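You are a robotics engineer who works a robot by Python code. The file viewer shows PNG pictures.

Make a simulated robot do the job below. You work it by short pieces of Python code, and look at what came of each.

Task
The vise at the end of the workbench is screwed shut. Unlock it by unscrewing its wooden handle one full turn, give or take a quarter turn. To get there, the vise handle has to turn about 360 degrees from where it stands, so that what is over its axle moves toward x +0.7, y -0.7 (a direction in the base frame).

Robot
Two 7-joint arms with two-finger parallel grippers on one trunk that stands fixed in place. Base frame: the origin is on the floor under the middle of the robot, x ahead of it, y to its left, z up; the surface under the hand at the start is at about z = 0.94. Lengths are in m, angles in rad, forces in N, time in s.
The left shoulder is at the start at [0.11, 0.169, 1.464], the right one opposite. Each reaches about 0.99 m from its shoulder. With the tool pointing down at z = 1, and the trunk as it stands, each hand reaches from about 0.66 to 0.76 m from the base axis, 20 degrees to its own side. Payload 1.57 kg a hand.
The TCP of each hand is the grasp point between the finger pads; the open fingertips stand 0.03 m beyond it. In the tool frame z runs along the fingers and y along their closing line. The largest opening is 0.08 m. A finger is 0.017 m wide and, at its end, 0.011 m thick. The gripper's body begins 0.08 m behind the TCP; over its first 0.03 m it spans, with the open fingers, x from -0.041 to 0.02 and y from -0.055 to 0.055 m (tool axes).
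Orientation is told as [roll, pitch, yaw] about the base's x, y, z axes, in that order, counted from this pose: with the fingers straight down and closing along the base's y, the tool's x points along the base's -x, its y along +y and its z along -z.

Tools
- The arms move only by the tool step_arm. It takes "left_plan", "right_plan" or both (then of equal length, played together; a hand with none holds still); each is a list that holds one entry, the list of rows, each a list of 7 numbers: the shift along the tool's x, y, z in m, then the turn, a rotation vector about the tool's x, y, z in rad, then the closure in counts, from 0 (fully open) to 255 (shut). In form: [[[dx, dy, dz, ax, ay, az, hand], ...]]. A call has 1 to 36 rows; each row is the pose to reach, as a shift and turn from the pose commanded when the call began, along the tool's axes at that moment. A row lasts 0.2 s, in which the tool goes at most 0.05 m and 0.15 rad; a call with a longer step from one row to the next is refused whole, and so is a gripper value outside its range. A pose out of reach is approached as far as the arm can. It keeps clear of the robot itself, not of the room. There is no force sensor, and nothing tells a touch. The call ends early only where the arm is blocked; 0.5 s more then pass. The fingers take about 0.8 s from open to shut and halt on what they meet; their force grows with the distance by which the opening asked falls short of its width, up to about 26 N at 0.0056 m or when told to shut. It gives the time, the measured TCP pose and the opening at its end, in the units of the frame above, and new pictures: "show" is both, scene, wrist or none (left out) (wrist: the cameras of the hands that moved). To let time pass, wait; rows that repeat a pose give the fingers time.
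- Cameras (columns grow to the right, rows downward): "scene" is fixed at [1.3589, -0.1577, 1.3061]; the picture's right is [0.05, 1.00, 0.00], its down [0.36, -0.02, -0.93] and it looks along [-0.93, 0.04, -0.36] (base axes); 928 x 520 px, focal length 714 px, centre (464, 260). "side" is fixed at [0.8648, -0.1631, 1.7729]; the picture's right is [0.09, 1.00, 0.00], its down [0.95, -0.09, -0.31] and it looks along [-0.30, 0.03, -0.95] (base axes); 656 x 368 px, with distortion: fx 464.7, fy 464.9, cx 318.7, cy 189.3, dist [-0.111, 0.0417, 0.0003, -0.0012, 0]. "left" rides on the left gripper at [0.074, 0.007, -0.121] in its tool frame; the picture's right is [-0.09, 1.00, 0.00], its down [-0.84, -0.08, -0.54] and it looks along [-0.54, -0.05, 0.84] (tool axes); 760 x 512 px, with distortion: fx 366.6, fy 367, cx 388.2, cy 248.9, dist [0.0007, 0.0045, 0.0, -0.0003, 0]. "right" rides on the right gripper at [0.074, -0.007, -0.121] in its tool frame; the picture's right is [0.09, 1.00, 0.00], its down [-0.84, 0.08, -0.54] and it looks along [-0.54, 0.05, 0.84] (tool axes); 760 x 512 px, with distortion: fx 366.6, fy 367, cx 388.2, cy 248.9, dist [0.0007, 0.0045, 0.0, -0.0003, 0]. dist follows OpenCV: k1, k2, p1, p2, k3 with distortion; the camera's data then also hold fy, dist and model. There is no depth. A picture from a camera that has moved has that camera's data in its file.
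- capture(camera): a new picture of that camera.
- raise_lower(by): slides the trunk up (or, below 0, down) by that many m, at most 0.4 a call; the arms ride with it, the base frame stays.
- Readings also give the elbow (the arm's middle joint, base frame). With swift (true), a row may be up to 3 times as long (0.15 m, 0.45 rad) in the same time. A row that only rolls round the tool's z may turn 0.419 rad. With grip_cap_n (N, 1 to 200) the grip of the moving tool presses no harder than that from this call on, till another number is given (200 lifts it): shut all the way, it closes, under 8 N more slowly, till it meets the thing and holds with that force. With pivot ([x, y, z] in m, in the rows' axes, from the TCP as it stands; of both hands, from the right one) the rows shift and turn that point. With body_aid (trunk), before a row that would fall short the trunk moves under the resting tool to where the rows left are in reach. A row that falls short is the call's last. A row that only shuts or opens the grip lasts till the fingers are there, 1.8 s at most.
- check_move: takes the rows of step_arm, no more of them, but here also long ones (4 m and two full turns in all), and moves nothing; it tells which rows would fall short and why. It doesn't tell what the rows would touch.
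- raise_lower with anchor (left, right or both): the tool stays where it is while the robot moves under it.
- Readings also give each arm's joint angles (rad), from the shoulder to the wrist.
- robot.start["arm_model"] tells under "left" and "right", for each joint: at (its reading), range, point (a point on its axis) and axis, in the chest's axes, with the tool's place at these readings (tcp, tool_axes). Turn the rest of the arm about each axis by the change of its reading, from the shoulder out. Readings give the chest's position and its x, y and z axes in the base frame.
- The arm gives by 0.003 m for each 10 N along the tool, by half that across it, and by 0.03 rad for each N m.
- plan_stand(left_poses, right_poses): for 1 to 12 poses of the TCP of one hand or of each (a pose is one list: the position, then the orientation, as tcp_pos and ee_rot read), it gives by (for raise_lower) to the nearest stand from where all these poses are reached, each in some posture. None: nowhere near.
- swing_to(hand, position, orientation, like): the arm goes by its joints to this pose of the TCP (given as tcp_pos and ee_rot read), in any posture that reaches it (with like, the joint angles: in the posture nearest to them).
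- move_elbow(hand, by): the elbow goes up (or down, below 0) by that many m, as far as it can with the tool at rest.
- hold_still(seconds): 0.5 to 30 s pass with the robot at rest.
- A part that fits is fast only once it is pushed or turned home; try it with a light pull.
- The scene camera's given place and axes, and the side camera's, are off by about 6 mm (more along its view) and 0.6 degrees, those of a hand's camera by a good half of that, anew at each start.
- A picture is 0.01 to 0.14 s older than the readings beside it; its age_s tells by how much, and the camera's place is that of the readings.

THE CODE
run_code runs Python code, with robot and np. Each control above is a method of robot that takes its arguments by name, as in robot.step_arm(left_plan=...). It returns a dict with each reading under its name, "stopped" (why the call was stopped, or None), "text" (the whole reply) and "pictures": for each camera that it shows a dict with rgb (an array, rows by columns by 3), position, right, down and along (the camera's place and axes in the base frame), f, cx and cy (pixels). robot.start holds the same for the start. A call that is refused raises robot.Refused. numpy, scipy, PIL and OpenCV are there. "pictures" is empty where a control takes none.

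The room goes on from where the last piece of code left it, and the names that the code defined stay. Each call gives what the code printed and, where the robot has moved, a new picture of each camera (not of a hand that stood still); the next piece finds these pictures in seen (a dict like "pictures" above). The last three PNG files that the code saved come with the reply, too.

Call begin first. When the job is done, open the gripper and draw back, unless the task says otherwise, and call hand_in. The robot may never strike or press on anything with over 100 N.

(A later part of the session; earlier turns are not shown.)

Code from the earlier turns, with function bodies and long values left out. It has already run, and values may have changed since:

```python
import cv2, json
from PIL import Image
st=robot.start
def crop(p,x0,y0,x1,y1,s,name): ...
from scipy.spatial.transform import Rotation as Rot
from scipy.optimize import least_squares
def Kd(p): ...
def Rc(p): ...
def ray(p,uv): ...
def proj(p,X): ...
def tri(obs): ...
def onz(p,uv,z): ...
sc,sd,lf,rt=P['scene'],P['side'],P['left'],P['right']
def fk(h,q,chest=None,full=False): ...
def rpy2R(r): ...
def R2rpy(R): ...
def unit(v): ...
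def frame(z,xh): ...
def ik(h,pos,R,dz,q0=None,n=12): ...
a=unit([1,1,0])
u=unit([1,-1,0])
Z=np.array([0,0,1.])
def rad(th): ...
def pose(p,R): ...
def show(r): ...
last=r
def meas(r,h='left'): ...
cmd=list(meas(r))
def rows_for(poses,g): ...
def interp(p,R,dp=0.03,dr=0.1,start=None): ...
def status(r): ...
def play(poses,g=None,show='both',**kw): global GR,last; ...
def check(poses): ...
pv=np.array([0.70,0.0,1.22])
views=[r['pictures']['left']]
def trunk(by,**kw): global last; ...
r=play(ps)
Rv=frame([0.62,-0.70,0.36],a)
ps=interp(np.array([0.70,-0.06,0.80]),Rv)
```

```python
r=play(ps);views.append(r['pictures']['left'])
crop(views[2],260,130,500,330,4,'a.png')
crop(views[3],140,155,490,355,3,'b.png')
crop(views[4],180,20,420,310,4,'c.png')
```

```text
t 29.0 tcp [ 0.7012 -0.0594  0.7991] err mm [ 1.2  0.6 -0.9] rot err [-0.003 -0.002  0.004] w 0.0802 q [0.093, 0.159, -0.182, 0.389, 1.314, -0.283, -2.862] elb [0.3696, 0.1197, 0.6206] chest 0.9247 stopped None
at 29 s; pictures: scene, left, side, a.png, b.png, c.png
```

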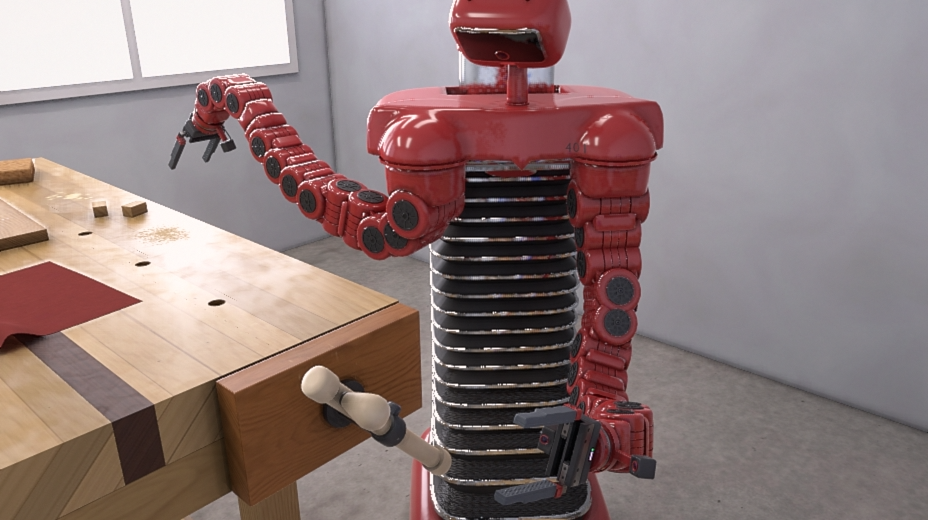

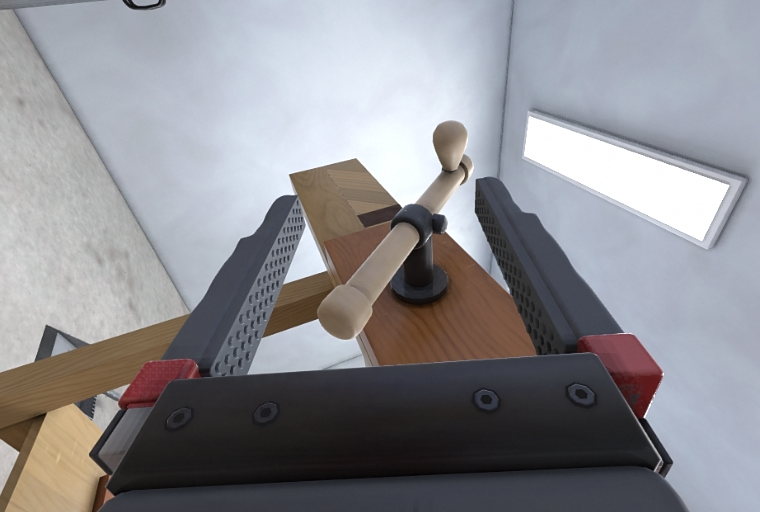

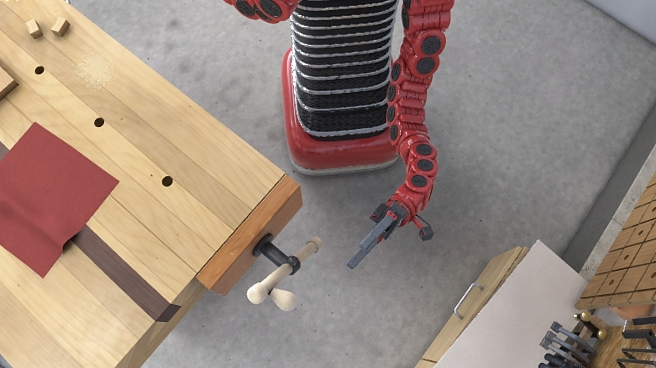

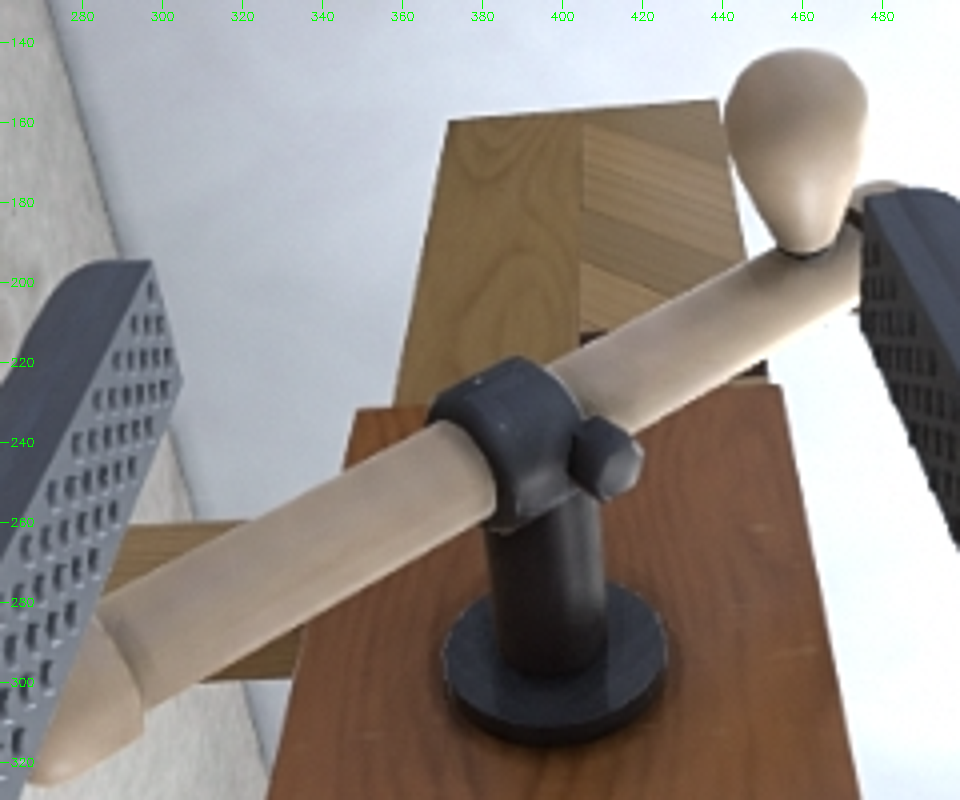

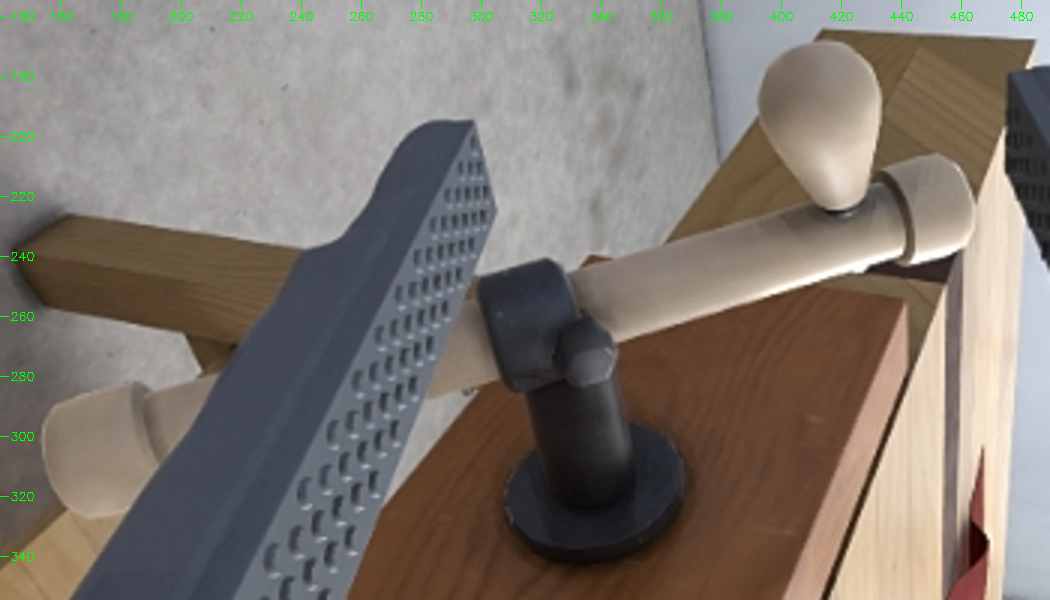

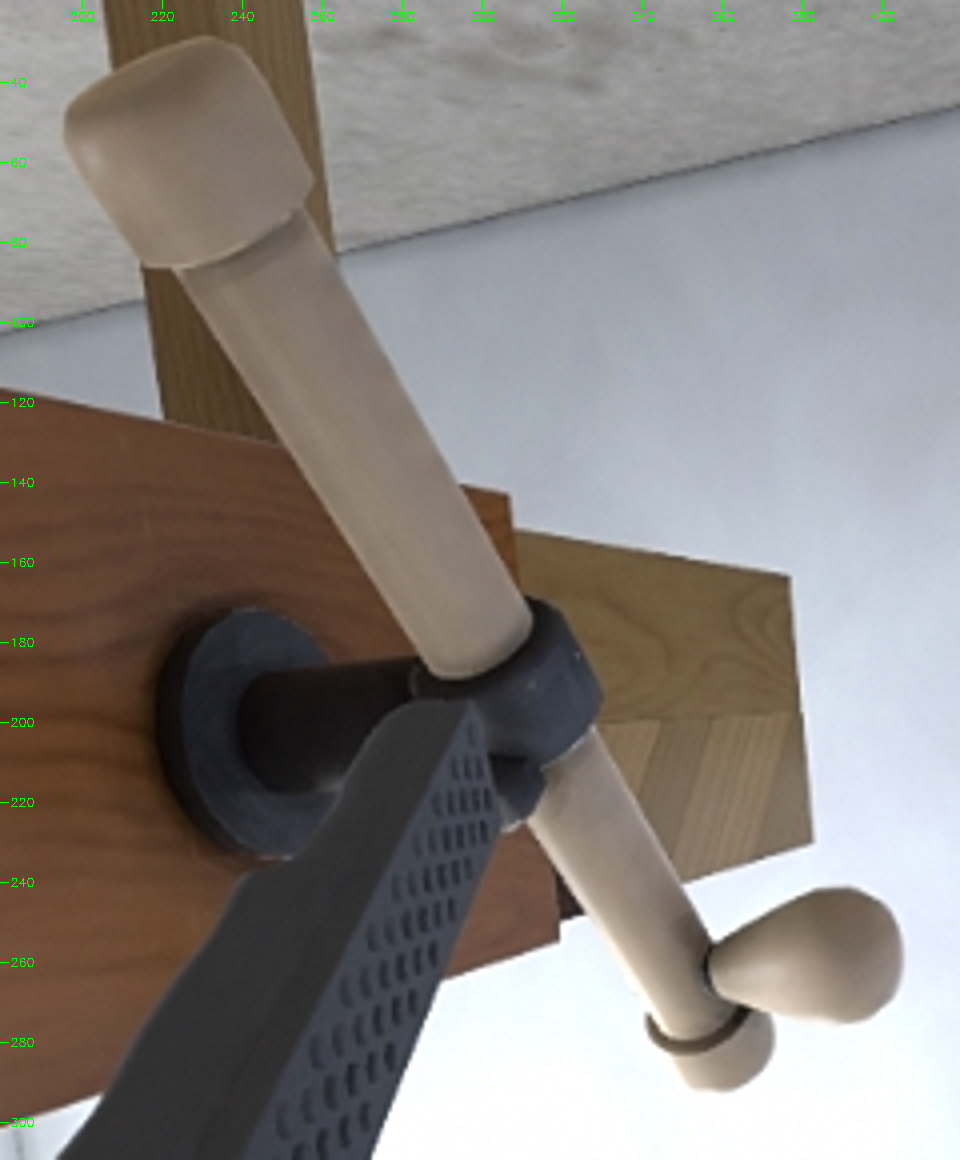

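```python
crop(views[5],270,105,520,355,4,'a.png')
crop(views[1],175,140,465,310,4,'b.png')
def topix(x0,y0,s,X,Y): return (x0+X/s-0.5,y0+Y/s-0.5)
```

```text
at 29 s; pictures: a.png, b.png
```

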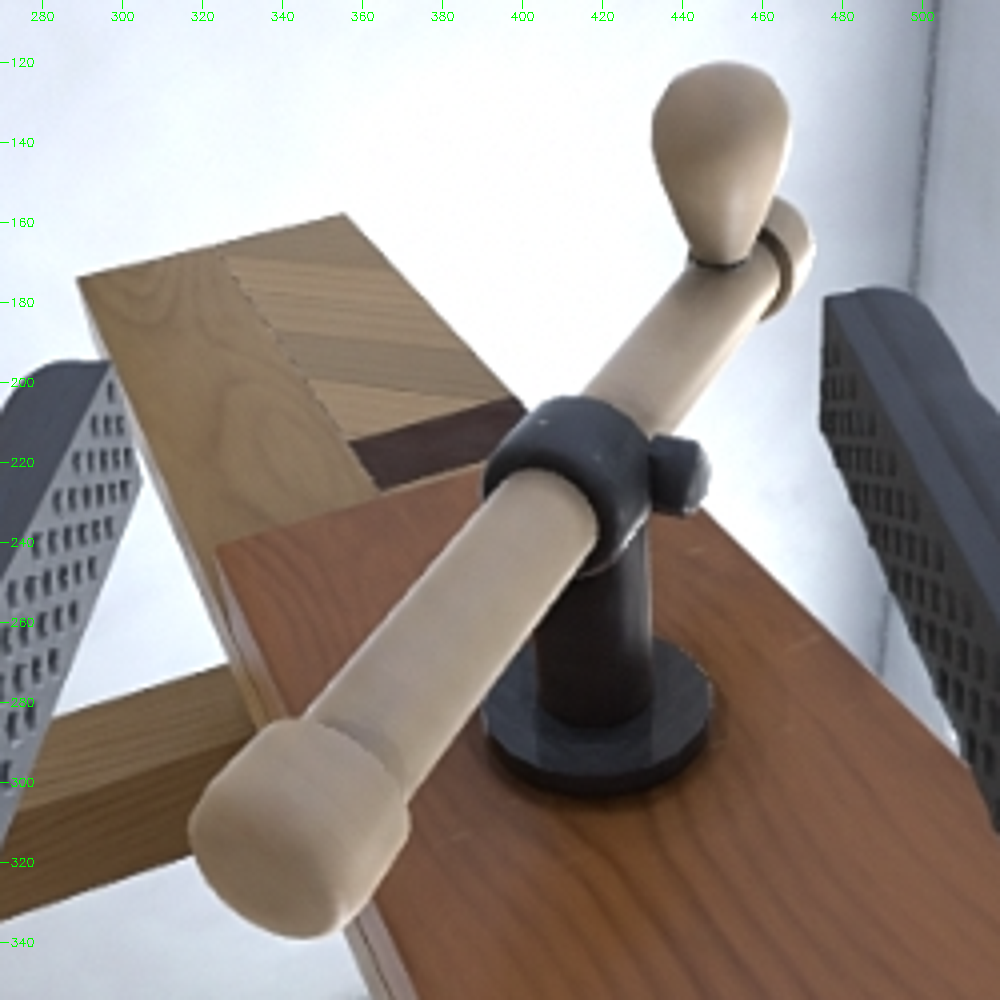

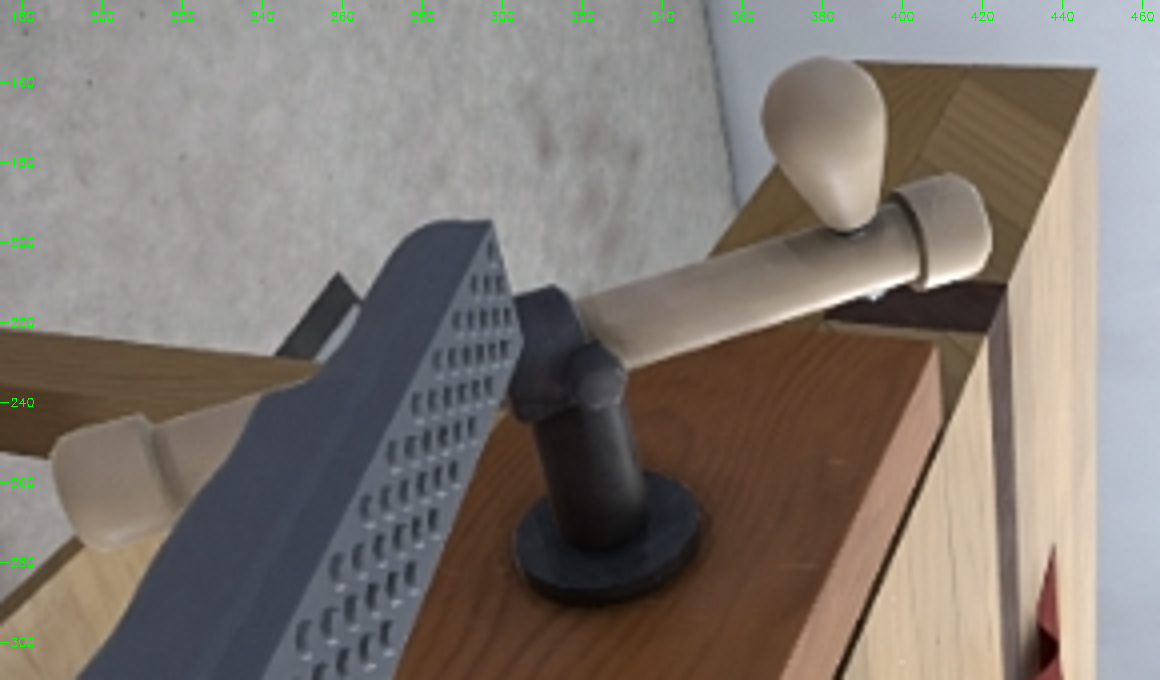

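```python
VV={0:lf,1:views[1],2:views[2],3:views[3],4:views[4],5:views[5]}
cr={0:(0,40,4),1:(175,140,4),2:(260,130,4),3:(140,155,3),4:(180,20,4),5:(270,105,4)}
ob={0:dict(knob=(290,763),hub=(338,425),capB=(586,173)),
1:dict(knob=(825,120),flange=(608,530),capB=(113,482),capA=(943,230),bFT=(1097,68),jFT=(937,347),screw=(597,376)),
2:dict(knob=(797,118),flange=(556,655),bFT=(717,99),bFB=(449,121),jFT=(781,385),jFB=(357,409),hub=(510,442),screw=(607,460)),
3:dict(knob=(819,102),flange=(594,484),bFT=(1035,40),bFB=(821,30),jFT=(907,299),jFB=(590,255),hub=(530,325),screw=(586,351),capA=(927,208),capB=(103,450)),
4:dict(knob=(836,955),flange=(262,733),bFT=(814,842),bFB=(790,576),jFT=(559,941),jFB=(510,494),hub=(510,690),capB=(190,152),capA=(712,1035)),
5:dict(knob=(721,130),flange=(598,705),bFT=(345,213),bFB=(77,278),jFB=(217,548),hub=(567,483),screw=(680,475),capB=(300,826),capA=(760,255))}
OB=[(v,k,np.array(topix(*cr[v],*xy))) for v in ob for k,xy in ob[v].items()]
names=sorted({k for _,k,_ in OB})
X0=np.array([tri([(VV[v],uv) for v,k,uv in OB if k==n])[0] for n in names])
def corr(p,he):
    q=dict(p);Rm=Rc(p).T
    q['position']=np.array(p['position'])+Rm@he[:3]
    Rn=Rm@Rot.from_rotvec(he[3:6]).as_matrix()
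    q['right'],q['down'],q['along']=Rn.T;return q
pl,Rl=meas(st)
camT=dict(lf);camT['position']=Rl.T@(lf['position']-pl)
for k in ['right','down','along']:camT[k]=Rl.T@lf[k]
print(camT['position'])
tips=np.array([(297.25,194.5),(305.25,225),(475.5,178),(474.75,210.75)])
def res(x):
    he=x[:6];w=x[6];X=x[7:7+3*len(names)].reshape(-1,3);dv=x[7+3*len(names):].reshape(-1,6);out=[]
    cams={v:corr(corr(VV[v],he),dv[v]) for v in VV}
    for v,k,uv in OB: out+=list((proj(cams[v],X[names.index(k)])[0]-uv)/(0.5 if k[0] in 'bj' else 1.0))
    out+=list(((proj(corr(camT,he),[[w,-.0401,.03],[-w,-.0401,.03],[w,.0401,.03],[-w,.0401,.03]])-tips)/2.5).ravel())
    out+=list(he[:3]/0.003)+list(he[3:]/0.006)+[(w-0.0085)/0.002]+list((dv/np.array([.0006]*3+[.002]*3)).ravel())
    return np.array(out)
s=least_squares(res,np.r_[np.zeros(6),0.008,X0.ravel(),np.zeros(36)],x_scale=0.01)
HE=s.x[:6];print(HE,s.x[6],np.sqrt(np.mean(s.fun**2)));print(s.fun[2*len(OB):2*len(OB)+8]*2.5)
X=dict(zip(names,s.x[7:7+3*len(names)].reshape(-1,3)))
for i,n in enumerate(names):print(n,X[n],X0[i])
for n1,n2 in [('hub','flange'),('capA','capB'),('capA','hub'),('capB','hub'),('knob','hub'),('bFT','jFT'),('jFT','jFB'),('screw','hub')]:
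    d=X[n1]-X[n2];print(n1,n2,'a,u,z',np.array([d@a,d@u,d[2]]),np.degrees(np.arctan2(d@u,d[2])).round(1),np.hypot(d@u,d[2]).round(4))
```

```text
[ 0.0728  0.0051 -0.1211]
[ 0.0018  0.0021 -0.0033  0.0042 -0.0035 -0.0014] 0.008113102484942914 0.48981343179473213
[ 3.4677 -0.8247  2.9775 -0.2565  1.9168  0.0824  1.4674 -0.0433]
bFB [ 0.9719 -0.6088  0.8017] [ 0.9712 -0.6105  0.803 ]
bFT [ 0.9738 -0.6097  0.9387] [ 0.9728 -0.6118  0.9396]
capA [ 0.7879 -0.2693  0.9572] [ 0.7883 -0.2712  0.9566]
capB [ 0.6798 -0.1608  0.7839] [ 0.6813 -0.1604  0.7843]
flange [ 0.6867 -0.2632  0.8696] [ 0.6877 -0.265   0.8692]
hub [ 0.7311 -0.2132  0.8649] [ 0.7315 -0.211   0.8642]
jFB [ 0.7704 -0.3557  0.8025] [ 0.771  -0.3574  0.8027]
jFT [ 0.7709 -0.3578  0.938 ] [ 0.7714 -0.3603  0.9376]
knob [ 0.8032 -0.2197  0.9326] [ 0.8028 -0.2187  0.9315]
screw [ 0.7255 -0.2072  0.8865] [ 0.7264 -0.2091  0.8859]
hub flange a,u,z [ 0.0668 -0.004  -0.0047] -139.5 0.0062
capA capB a,u,z [-0.0003  0.1532  0.1733] 41.5 0.2313
capA hub a,u,z [0.0004 0.0799 0.0923] 40.9 0.122
capB hub a,u,z [ 0.0008 -0.0733 -0.081 ] -137.9 0.1093
knob hub a,u,z [0.0464 0.0556 0.0676] 39.4 0.0876
bFT jFT a,u,z [-0.0348  0.3216  0.0007] 89.9 0.3216
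jFT jFB a,u,z [-0.0011  0.0018  0.1355] 0.8 0.1355
screw hub a,u,z [ 0.0003 -0.0081  0.0216] -20.7 0.0231
at 29 s; pictures: none, as the robot has not moved
```

```python
H=np.array([0.734,-0.2152,0.870]);RK=0.0812;AK=0.046
cam3=corr(views[3],HE);dk=(X['knob']-cam3['position'])@cam3['along'];print('knob dia',40.7*dk/366.6)
cam2=corr(views[2],HE);dk=(X['knob']-cam2['position'])@cam2['along'];print('knob dia',35*dk/366.6)
def kpose(th,s=0.28,dep=0.01,el=0,ax=0):
    e=np.radians(el);d=np.cos(e)*u-np.sin(e)*Z
    R=frame(np.sqrt(1-s*s)*d-s*a,a);return (H+RK*rad(th)+(AK+ax)*a-dep*R[:,2],R)
def bpose(th,r=0.10,ax=0):
    return (H+r*rad(th)+ax*a,frame(-rad(th),a))
pre=(np.array([0.72,-0.05,0.93]),kpose(40)[1])
for s_,dep in [(0.22,0.01),(0.26,0.01),(0.30,0.01),(0.34,0.01),(0.3,0.018),(0.34,0.018),(0.38,0.018)]:
    print('---',s_,dep);check([pre]+[kpose(t,s_,dep) for t in range(40,401,20)])
print('--- B')
check([bpose(221.5,0.2)]+[bpose(t) for t in [221.5,240,260,280,300,320,340]])
```

```text
knob dia 0.03279488871062499
knob dia 0.03174701699137798
--- 0.22 0.01
every row is in reach
--- 0.26 0.01
every row is in reach
--- 0.3 0.01
left hand would fall short: row 5 (row 5: joint 7 at its end (1 is at the shoulder); short by 0.01 m and 0.0 rad; another posture of the arm reaches the last pose; with body_aid the robot looks for a place from which the rows are in reach)
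--- 0.34 0.01
left hand would fall short: row 4, 5, 6 (row 4: joint 7 at its end (1 is at the shoulder); short by 0.019 m and 0.0 rad; another posture of the arm reaches the last pose; with body_aid the robot looks for a place from which the rows are in reach)
--- 0.3 0.018
every row is in reach
--- 0.34 0.018
left hand would fall short: row 4, 5, 6 (row 4: joint 7 at its end (1 is at the shoulder); short by 0.006 m and 0.0 rad; another posture of the arm reaches the last pose; with body_aid the robot looks for a place from which the rows are in reach)
--- 0.38 0.018
left hand would fall short: row 4, 5, 6, 7 (row 4: joint 7 at its end (1 is at the shoulder); short by 0.028 m and 0.0 rad; another posture of the arm reaches the last pose; with body_aid the robot looks for a place from which the rows are in reach)
--- B
left hand would fall short: row 1, 2, 3, 8 (row 1: joint 7 at its end (1 is at the shoulder); short by 0.103 m and 0.419 rad; the last pose is in reach with the trunk moved by 0.25 m; with body_aid the robot looks for a place from which the rows are in reach)
at 29 s; pictures: scene, side
```

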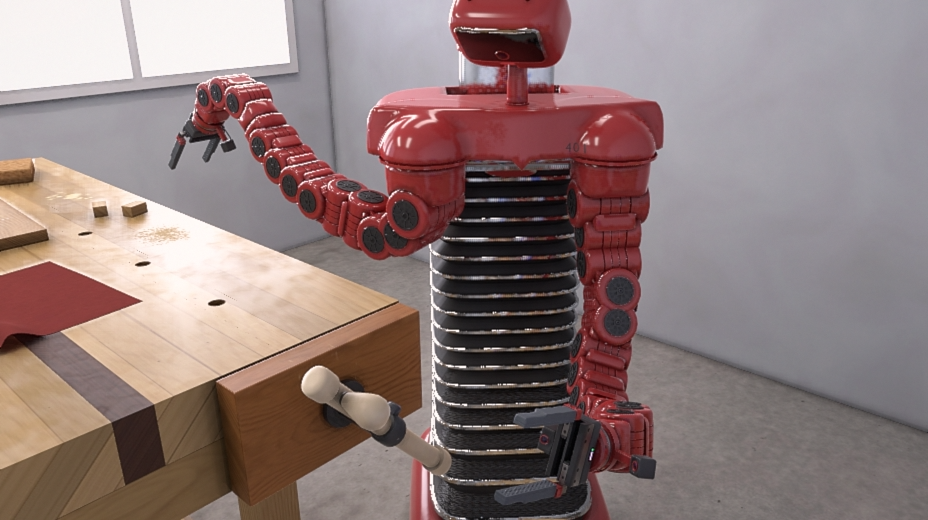

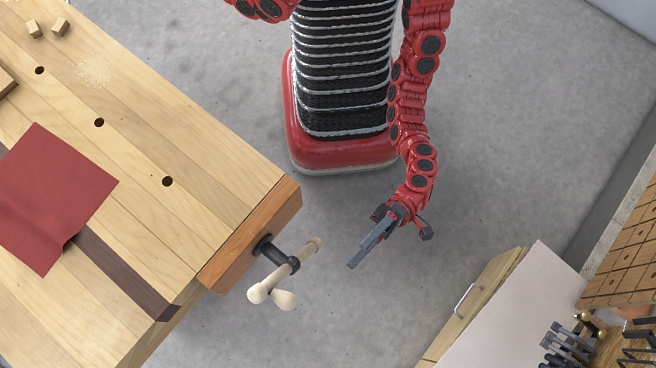

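```python
S_,DEP=0.26,0.014
p,R=kpose(90,S_,DEP)
r=play(interp(p-0.16*R[:,2],R),g=255)
r=play(interp(p-0.04*R[:,2],R,dp=0.015))
```

```text
t 30.5 tcp [ 0.7379 -0.0881  0.8709] err mm [0.8 1.2 0.9] rot err [ 0.002 -0.001 -0.005] w 0.0 q [0.077, 0.321, -0.096, 0.347, 1.056, -0.41, -2.295] elb [0.4681, 0.1544, 0.7471] chest 0.9246 stopped None
t 33.6 tcp [ 0.7979 -0.1908  0.8711] err mm [0.9 2.5 1.1] rot err [ 0.    -0.001  0.001] w 0.0 q [-0.017, 0.428, -0.145, 0.176, 1.093, -0.291, -2.574] elb [0.5064, 0.0921, 0.7987] chest 0.9247 stopped None
at 34 s; pictures: scene, left, side
```

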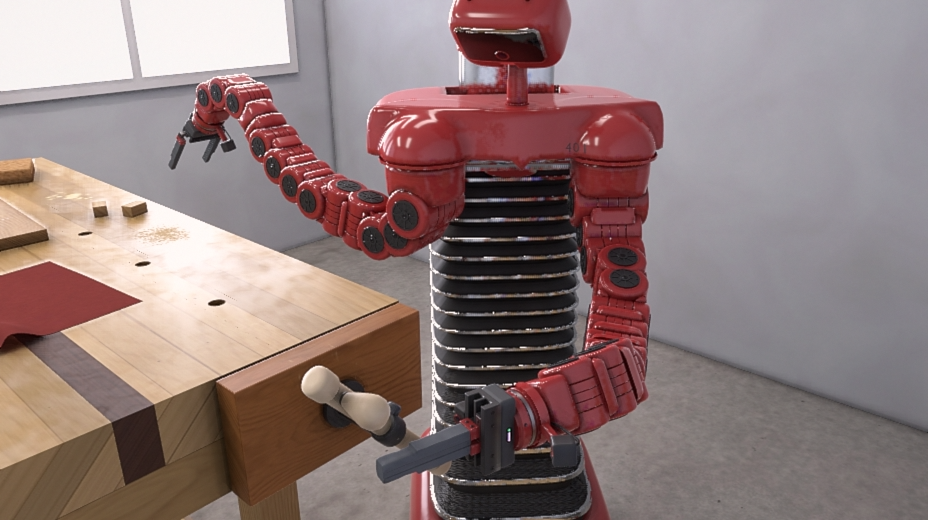

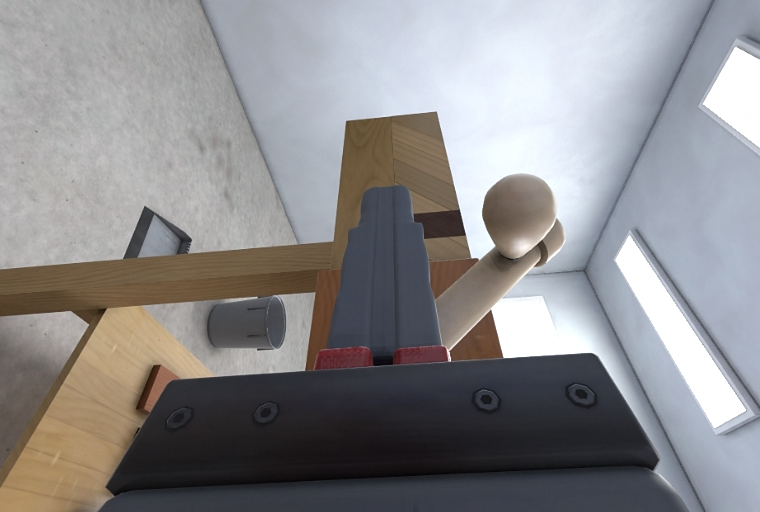

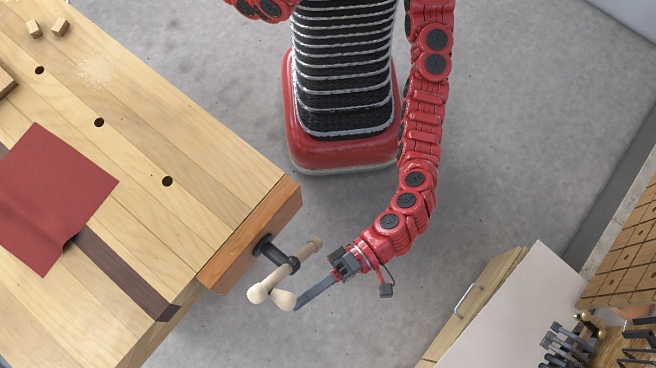

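```python
views.append(seen['left'])
r=play(interp(p,R,dp=0.008))
views.append(r['pictures']['left'])
crop(r['pictures']['side'],230,200,420,340,5,'a.png')
for v in views[-2:]: print(proj(corr(v,HE),X['knob']))
```

```text
t 35.1 tcp [ 0.8161 -0.2271  0.872 ] err mm [-0.9  0.9  2. ] rot err [ 0.    -0.003 -0.001] w 0.0 q [-0.133, 0.499, -0.094, 0.065, 1.358, -0.25, -2.871] elb [0.516, 0.0654, 0.8441] chest 0.9247 stopped None
Traceback (most recent call last):
  File "code16", line 5, in <module>
    crop(r['pictures']['side'],230,200,420,340,5,'a.png')
         ~~~~~~~~~~~~~^^^^^^^^
KeyError: 'side'
at 35 s; pictures: scene, left, side
```

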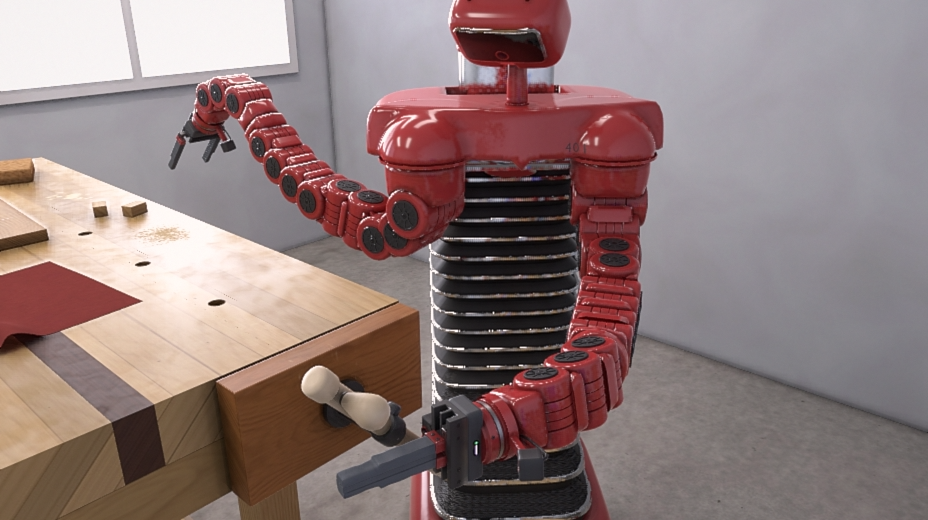

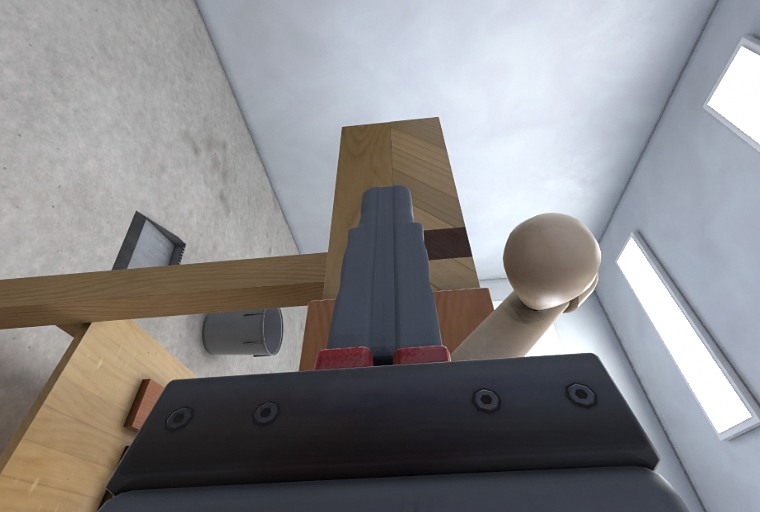

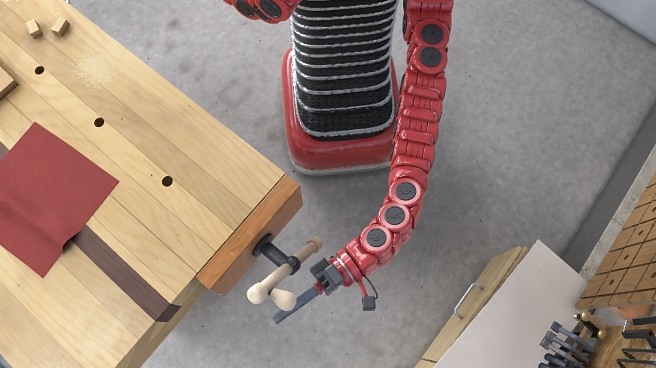

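```python
crop(seen['side'],230,200,420,340,5,'a.png')
for v in views[-2:]: print(proj(corr(v,HE),X['knob']))
crop(views[-1],480,190,620,330,5,'b.png')
check([kpose(t,S_,DEP) for t in range(100,441,10)])
check([kpose(t,S_,DEP) for t in range(80,39,-10)])
```

```text
[[519.3482 212.0429]]
[[552.7136 264.3087]]
every row is in reach
every row is in reach
at 35 s; pictures: scene, side, a.png, b.png
```

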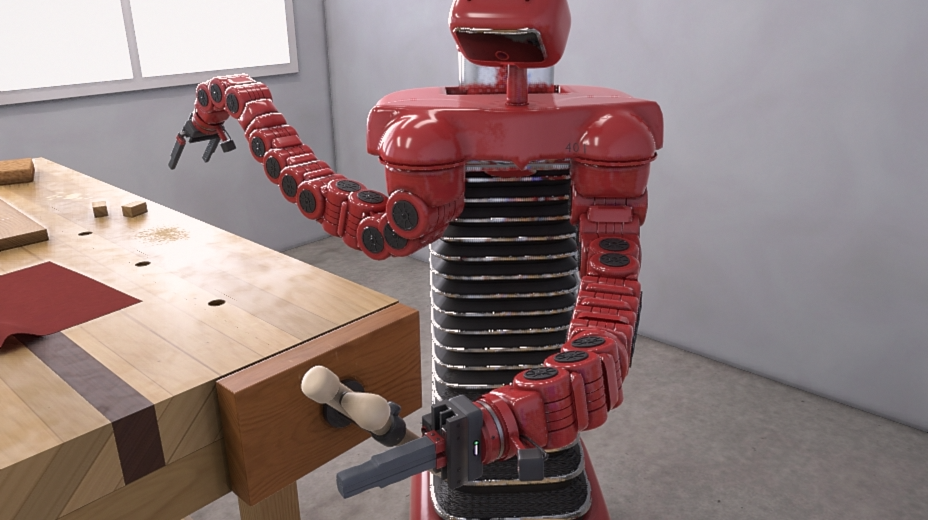

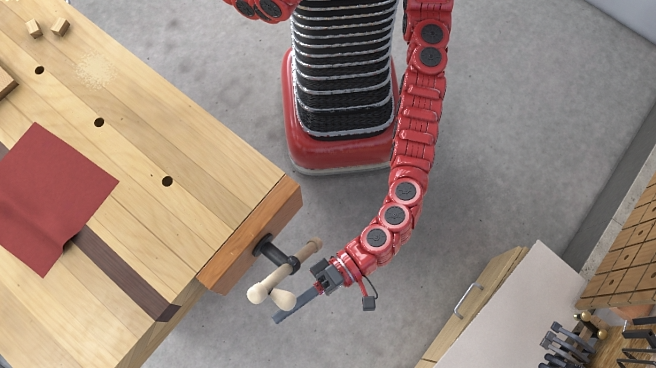

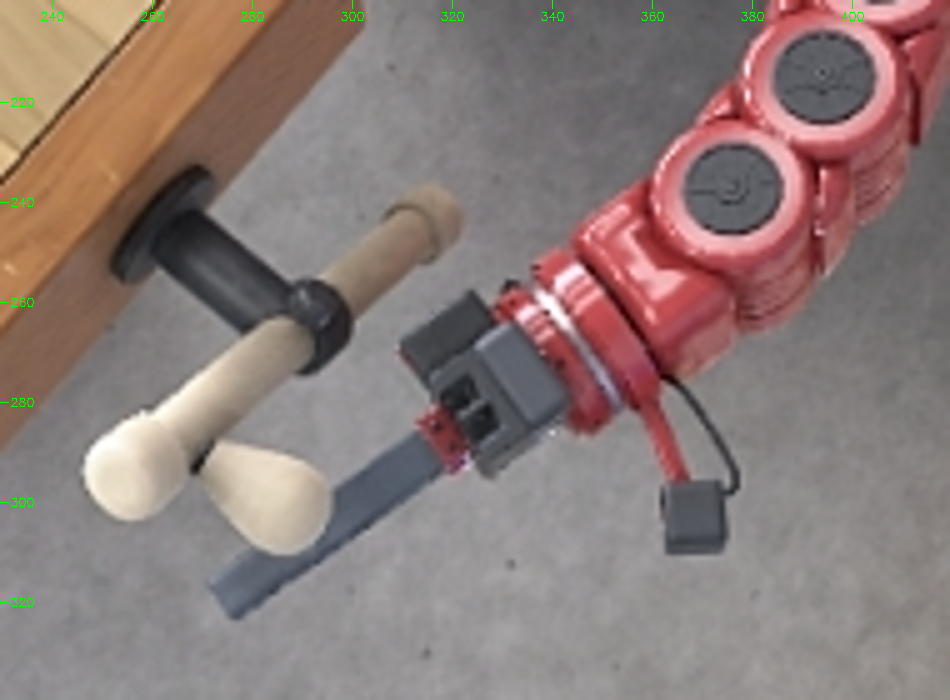

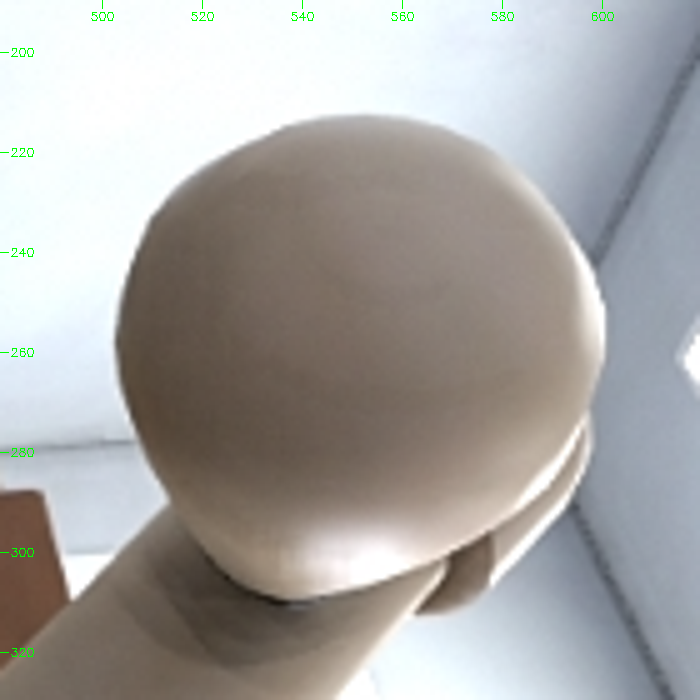

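```python
r=play(interp(p-0.11*R[:,2],R,dp=0.02),show='none')
AK=0.048;S_,DEP=0.24,0.011;TH0=39.8
p,R=kpose(TH0,S_,DEP)
r=play(interp(p-0.08*R[:,2],R,dp=0.015)+[(p-0.08*R[:,2],R)]*3,g=0,show='none')
r=play(interp(p,R,dp=0.01))
v=r['pictures']['left'];views.append(v)
print(proj(corr(v,HE),X['knob']+0.002*a))
crop(v,260,130,520,330,4,'a.png')
```

```text
t 36.9 tcp [ 0.762  -0.1302  0.8705] err mm [-0.1  2.4  0.5] rot err [ 0.    -0.001  0.002] w 0.0 q [-0.024, 0.356, -0.075, 0.298, 1.051, -0.368, -2.347] elb [0.4818, 0.1247, 0.757] chest 0.921 stopped None
t 38.6 tcp [ 0.7583 -0.1382  0.9332] err mm [0.6 1.9 0.8] rot err [ 0.003  0.001 -0.005] w 0.0795 q [-0.054, 0.396, -0.065, 0.305, 0.974, -0.384, -2.183] elb [0.4944, 0.1223, 0.8009] chest 0.921 stopped None
t 40.7 tcp [ 0.7991 -0.2087  0.9333] err mm [ 0.1 -0.1  0.9] rot err [ 0.002  0.001 -0.004] w 0.0795 q [-0.094, 0.478, -0.11, 0.164, 1.028, -0.291, -2.428] elb [0.509, 0.0764, 0.8458] chest 0.9209 stopped None
[[384.1315 223.7793]]
at 41 s; pictures: scene, left, side, a.png
```

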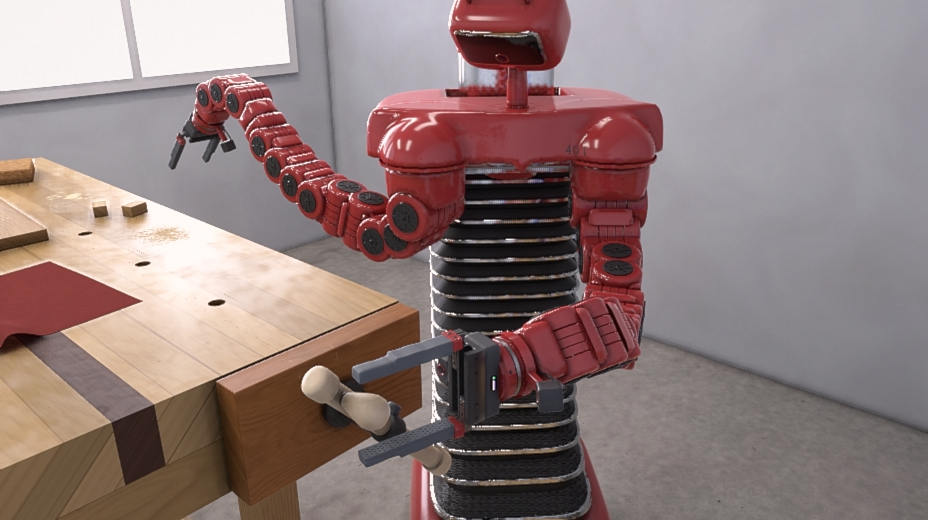

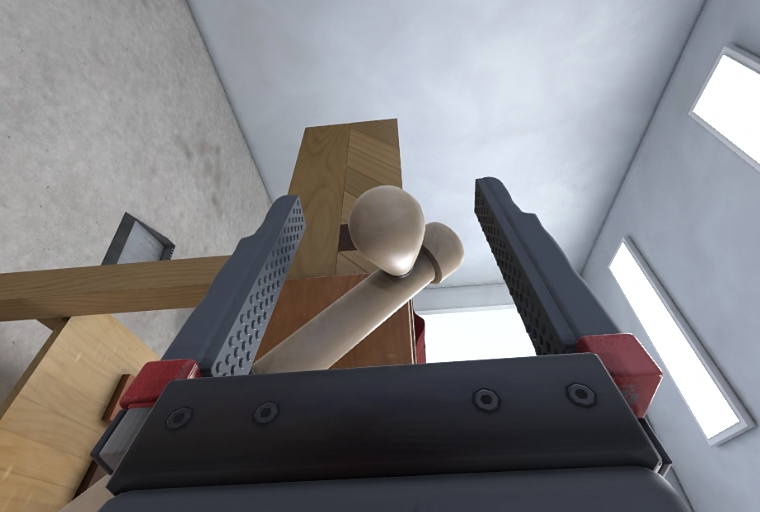

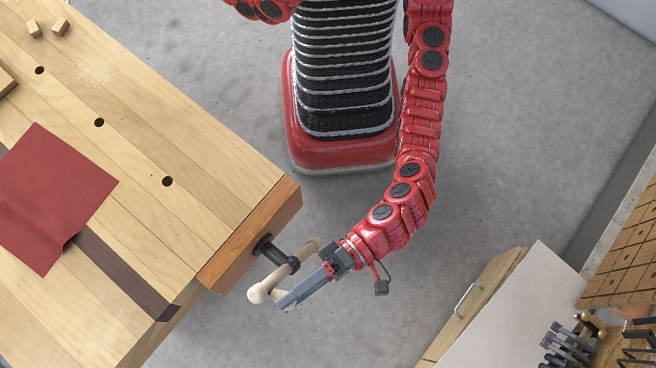

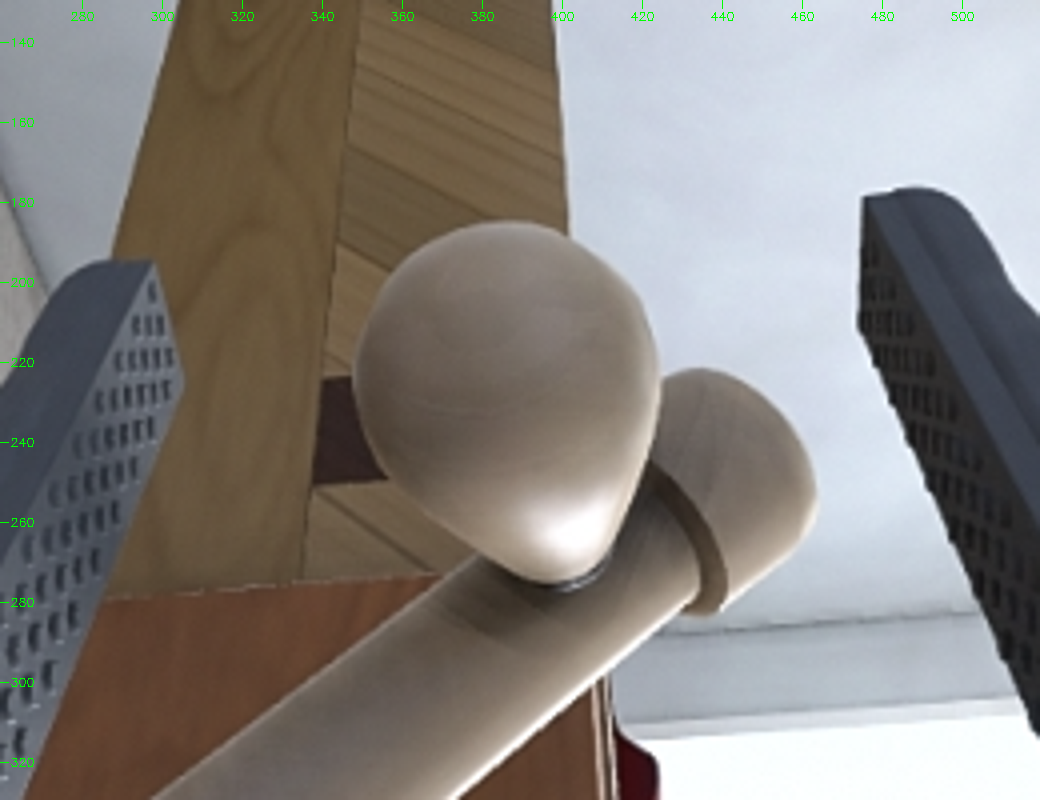

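```python
C=lambda v:corr(v,HE)
kb,e=tri([(C(views[2]),topix(260,130,4,803,245)),(C(views[3]),topix(140,155,3,841,203)),(C(views[4]),topix(180,20,4,716,967)),(C(views[5]),topix(270,105,4,720,255)),(C(views[1]),topix(175,140,4,849,224)),(C(views[-1]),topix(260,130,4,558,560)),(C(lf),topix(0,40,4,122,714))])
print(kb,e)
kk,e=tri([(C(VV[v]),uv) for v,k,uv in OB if k=='knob']+[(C(views[-1]),(386,223.5)),(C(views[-2]),(551.7,258))]);print(kk,e)
for q in [kb,kk]:
    d=q-H;print(np.array([d@a,d@u,d[2]]),np.degrees(np.arctan2(d@u,d[2])).round(1),np.hypot(d@u,d[2]).round(4))
def overlay(v,th,name,box=None,s=3,ax=0):
    c=C(v) if v['rgb'].shape[0]==512 else v
    x0,y0,x1,y1=box
    im=np.array(Image.fromarray(v['rgb'][y0:y1,x0:x1]).resize(((x1-x0)*s,(y1-y0)*s),Image.BICUBIC))
    def L(A,B,col):
        q=((proj(c,[A,B])-[x0,y0]+0.5)*s).astype(int);cv2.line(im,tuple(map(int,q[0])),tuple(map(int,q[1])),col,1)
    Hh=H+ax*a
    L(Hh-0.127*rad(th),Hh+0.127*rad(th),(255,0,0));L(Hh-0.07*a,Hh+0.02*a,(0,255,0));L(Hh+RK*rad(th),Hh+RK*rad(th)+0.064*a,(0,0,255))
    Image.fromarray(im).save(name)
overlay(views[2],41.5,'a.png',(260,130,500,330),4)
overlay(views[3],41.5,'b.png',(140,155,490,355),3)
overlay(views[4],41.5,'c.png',(180,20,420,310),3)
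```

```text
[ 0.7829 -0.2494  0.9357] [array([ 0.3, -0.5]), array([-1.1, -0.5]), array([-0.6,  0.9]), array([0.3, 0.4]), array([ 0.3, -0.3]), array([-1.5, -0.9]), array([-0.6, -0.2])]
[ 0.8039 -0.2205  0.9326] [array([-3.2,  1.1]), array([-1.1, -1.2]), array([-0.2, -0.5]), array([-1.3, -0.9]), array([0.4, 0.9]), array([ 0.2, -0.6]), array([-1.4,  2.2]), array([0. , 4.3])]
[0.0104 0.0587 0.0657] 41.8 0.0881
[0.0456 0.0532 0.0626] 40.4 0.0821
at 41 s; pictures: a.png, b.png, c.png
```

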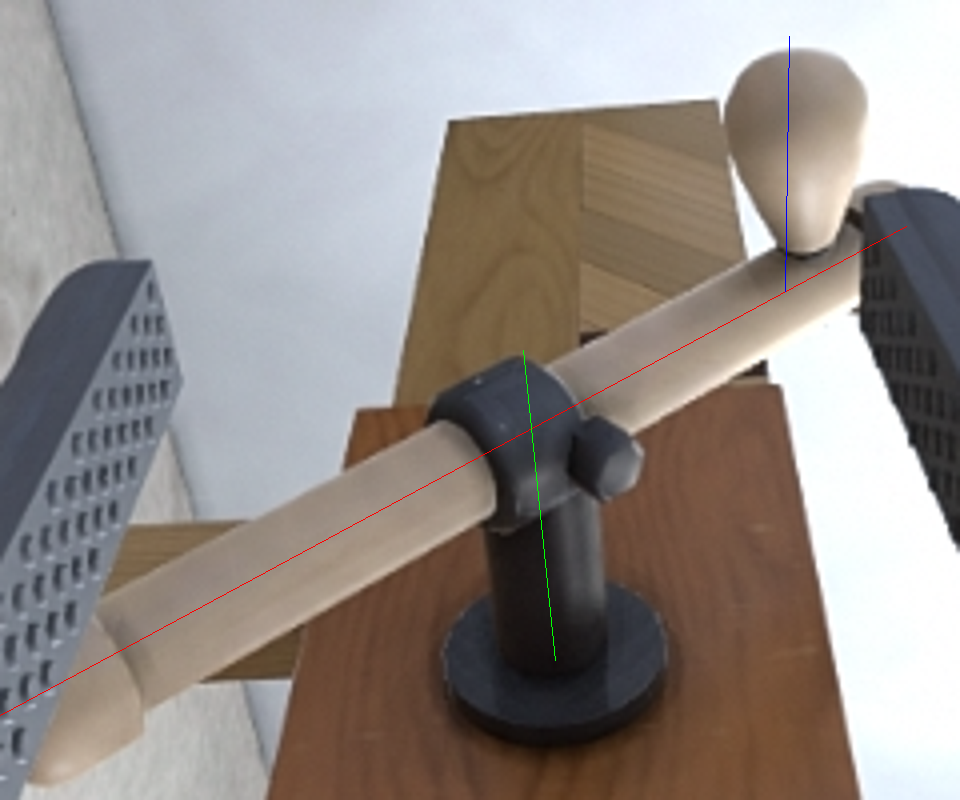

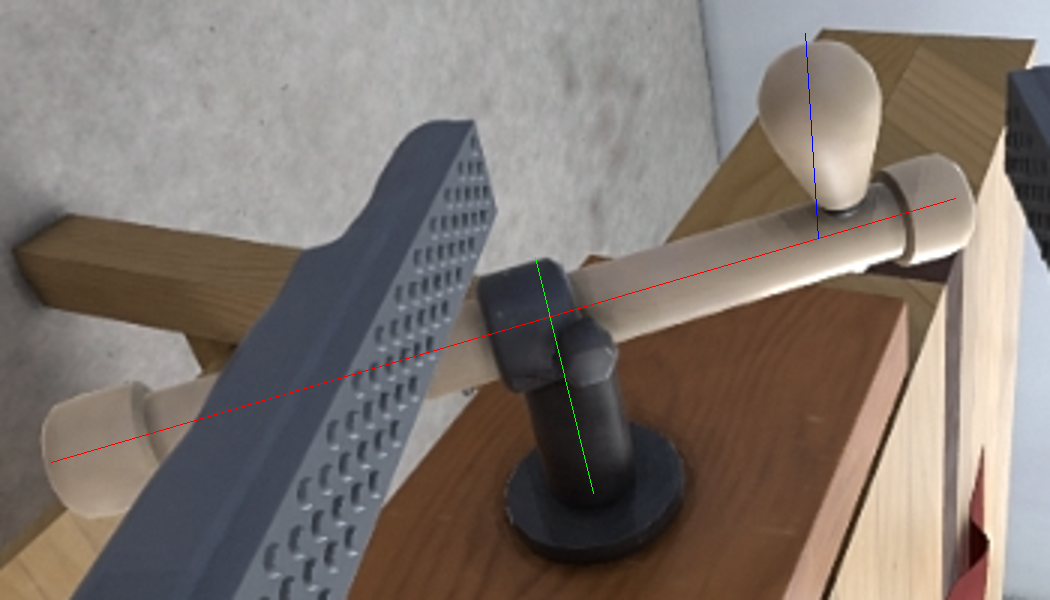

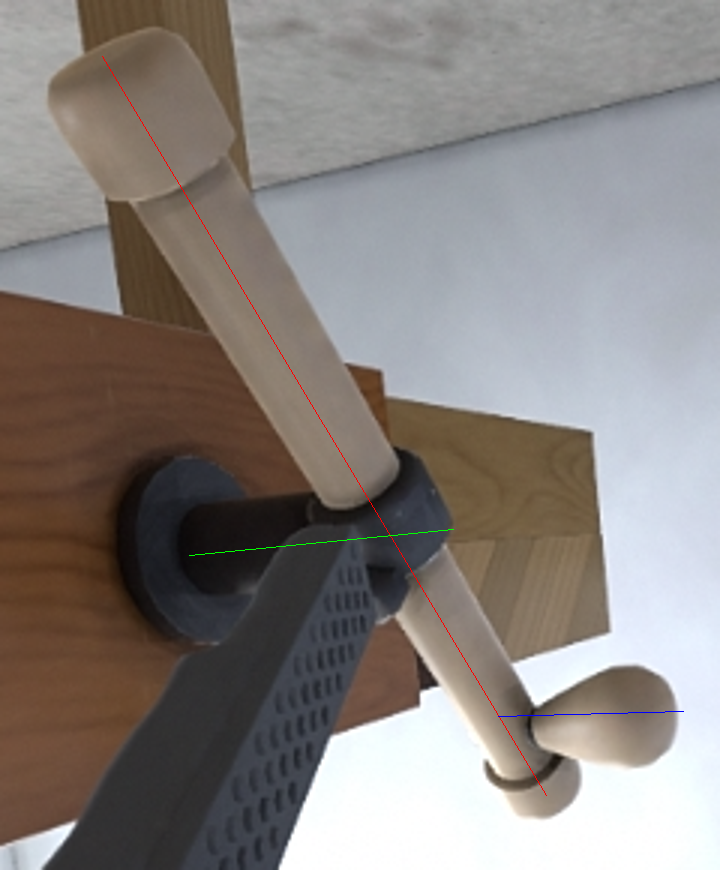

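```python
RK=0.0822;TH=40.4
p,R=kpose(TH,S_,DEP)
r=play([(p,R)]*2,show='none')
r=play([(p,R)]*6,g=255)
v=r['pictures']['left'];Image.fromarray(v['rgb']).save('a.png')
def rep(r,th):
    pm,Rm=meas(r);e=(pm-cmd[0])*1000
    print('  th',round(th,1),'err radial %.1f tang %.1f axial %.1f'%(e@rad(th),e@rad(th+90),e@a))
rep(r,TH)
PITCH=0.0
def turn(to,step=3.,axf=None):
    global TH
    n=int(np.ceil(abs(to-TH)/step))
    ps=[kpose(t,S_,DEP,ax=(axf(t) if axf else 0)) for t in np.linspace(TH,to,n+1)[1:]]
    r=play(ps);TH=to;rep(r,TH);return r
if 0.026<r['left_grip_width']<0.036:
    r=turn(60,2.5)
```

```text
t 41.3 tcp [ 0.7992 -0.2086  0.9328] err mm [-0.7  0.9  0.2] rot err [ 0.003  0.001 -0.   ] w 0.0795 q [-0.096, 0.478, -0.112, 0.164, 1.021, -0.29, -2.421] elb [0.5101, 0.0774, 0.8486] chest 0.921 stopped None
t 43.2 tcp [ 0.7987 -0.2081  0.9329] err mm [-1.2  1.4  0.3] rot err [ 0.     0.001 -0.003] w 0.0328 q [-0.096, 0.478, -0.112, 0.166, 1.025, -0.29, -2.424] elb [0.5089, 0.0758, 0.8448] chest 0.9209 stopped None
  th 40.4 err radial -1.0 tang -1.6 axial 0.1
t 45.2 tcp [ 0.8103 -0.2202  0.9134] err mm [-2.3  2.   2.3] rot err [ 0.008 -0.008 -0.   ] w 0.0329 q [-0.117, 0.497, -0.105, 0.112, 1.154, -0.262, -2.613] elb [0.5113, 0.0688, 0.8493] chest 0.921 stopped None
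  th 60 err radial -1.5 tang -3.5 axial -0.2
at 45 s; pictures: scene, left, side, a.png
```

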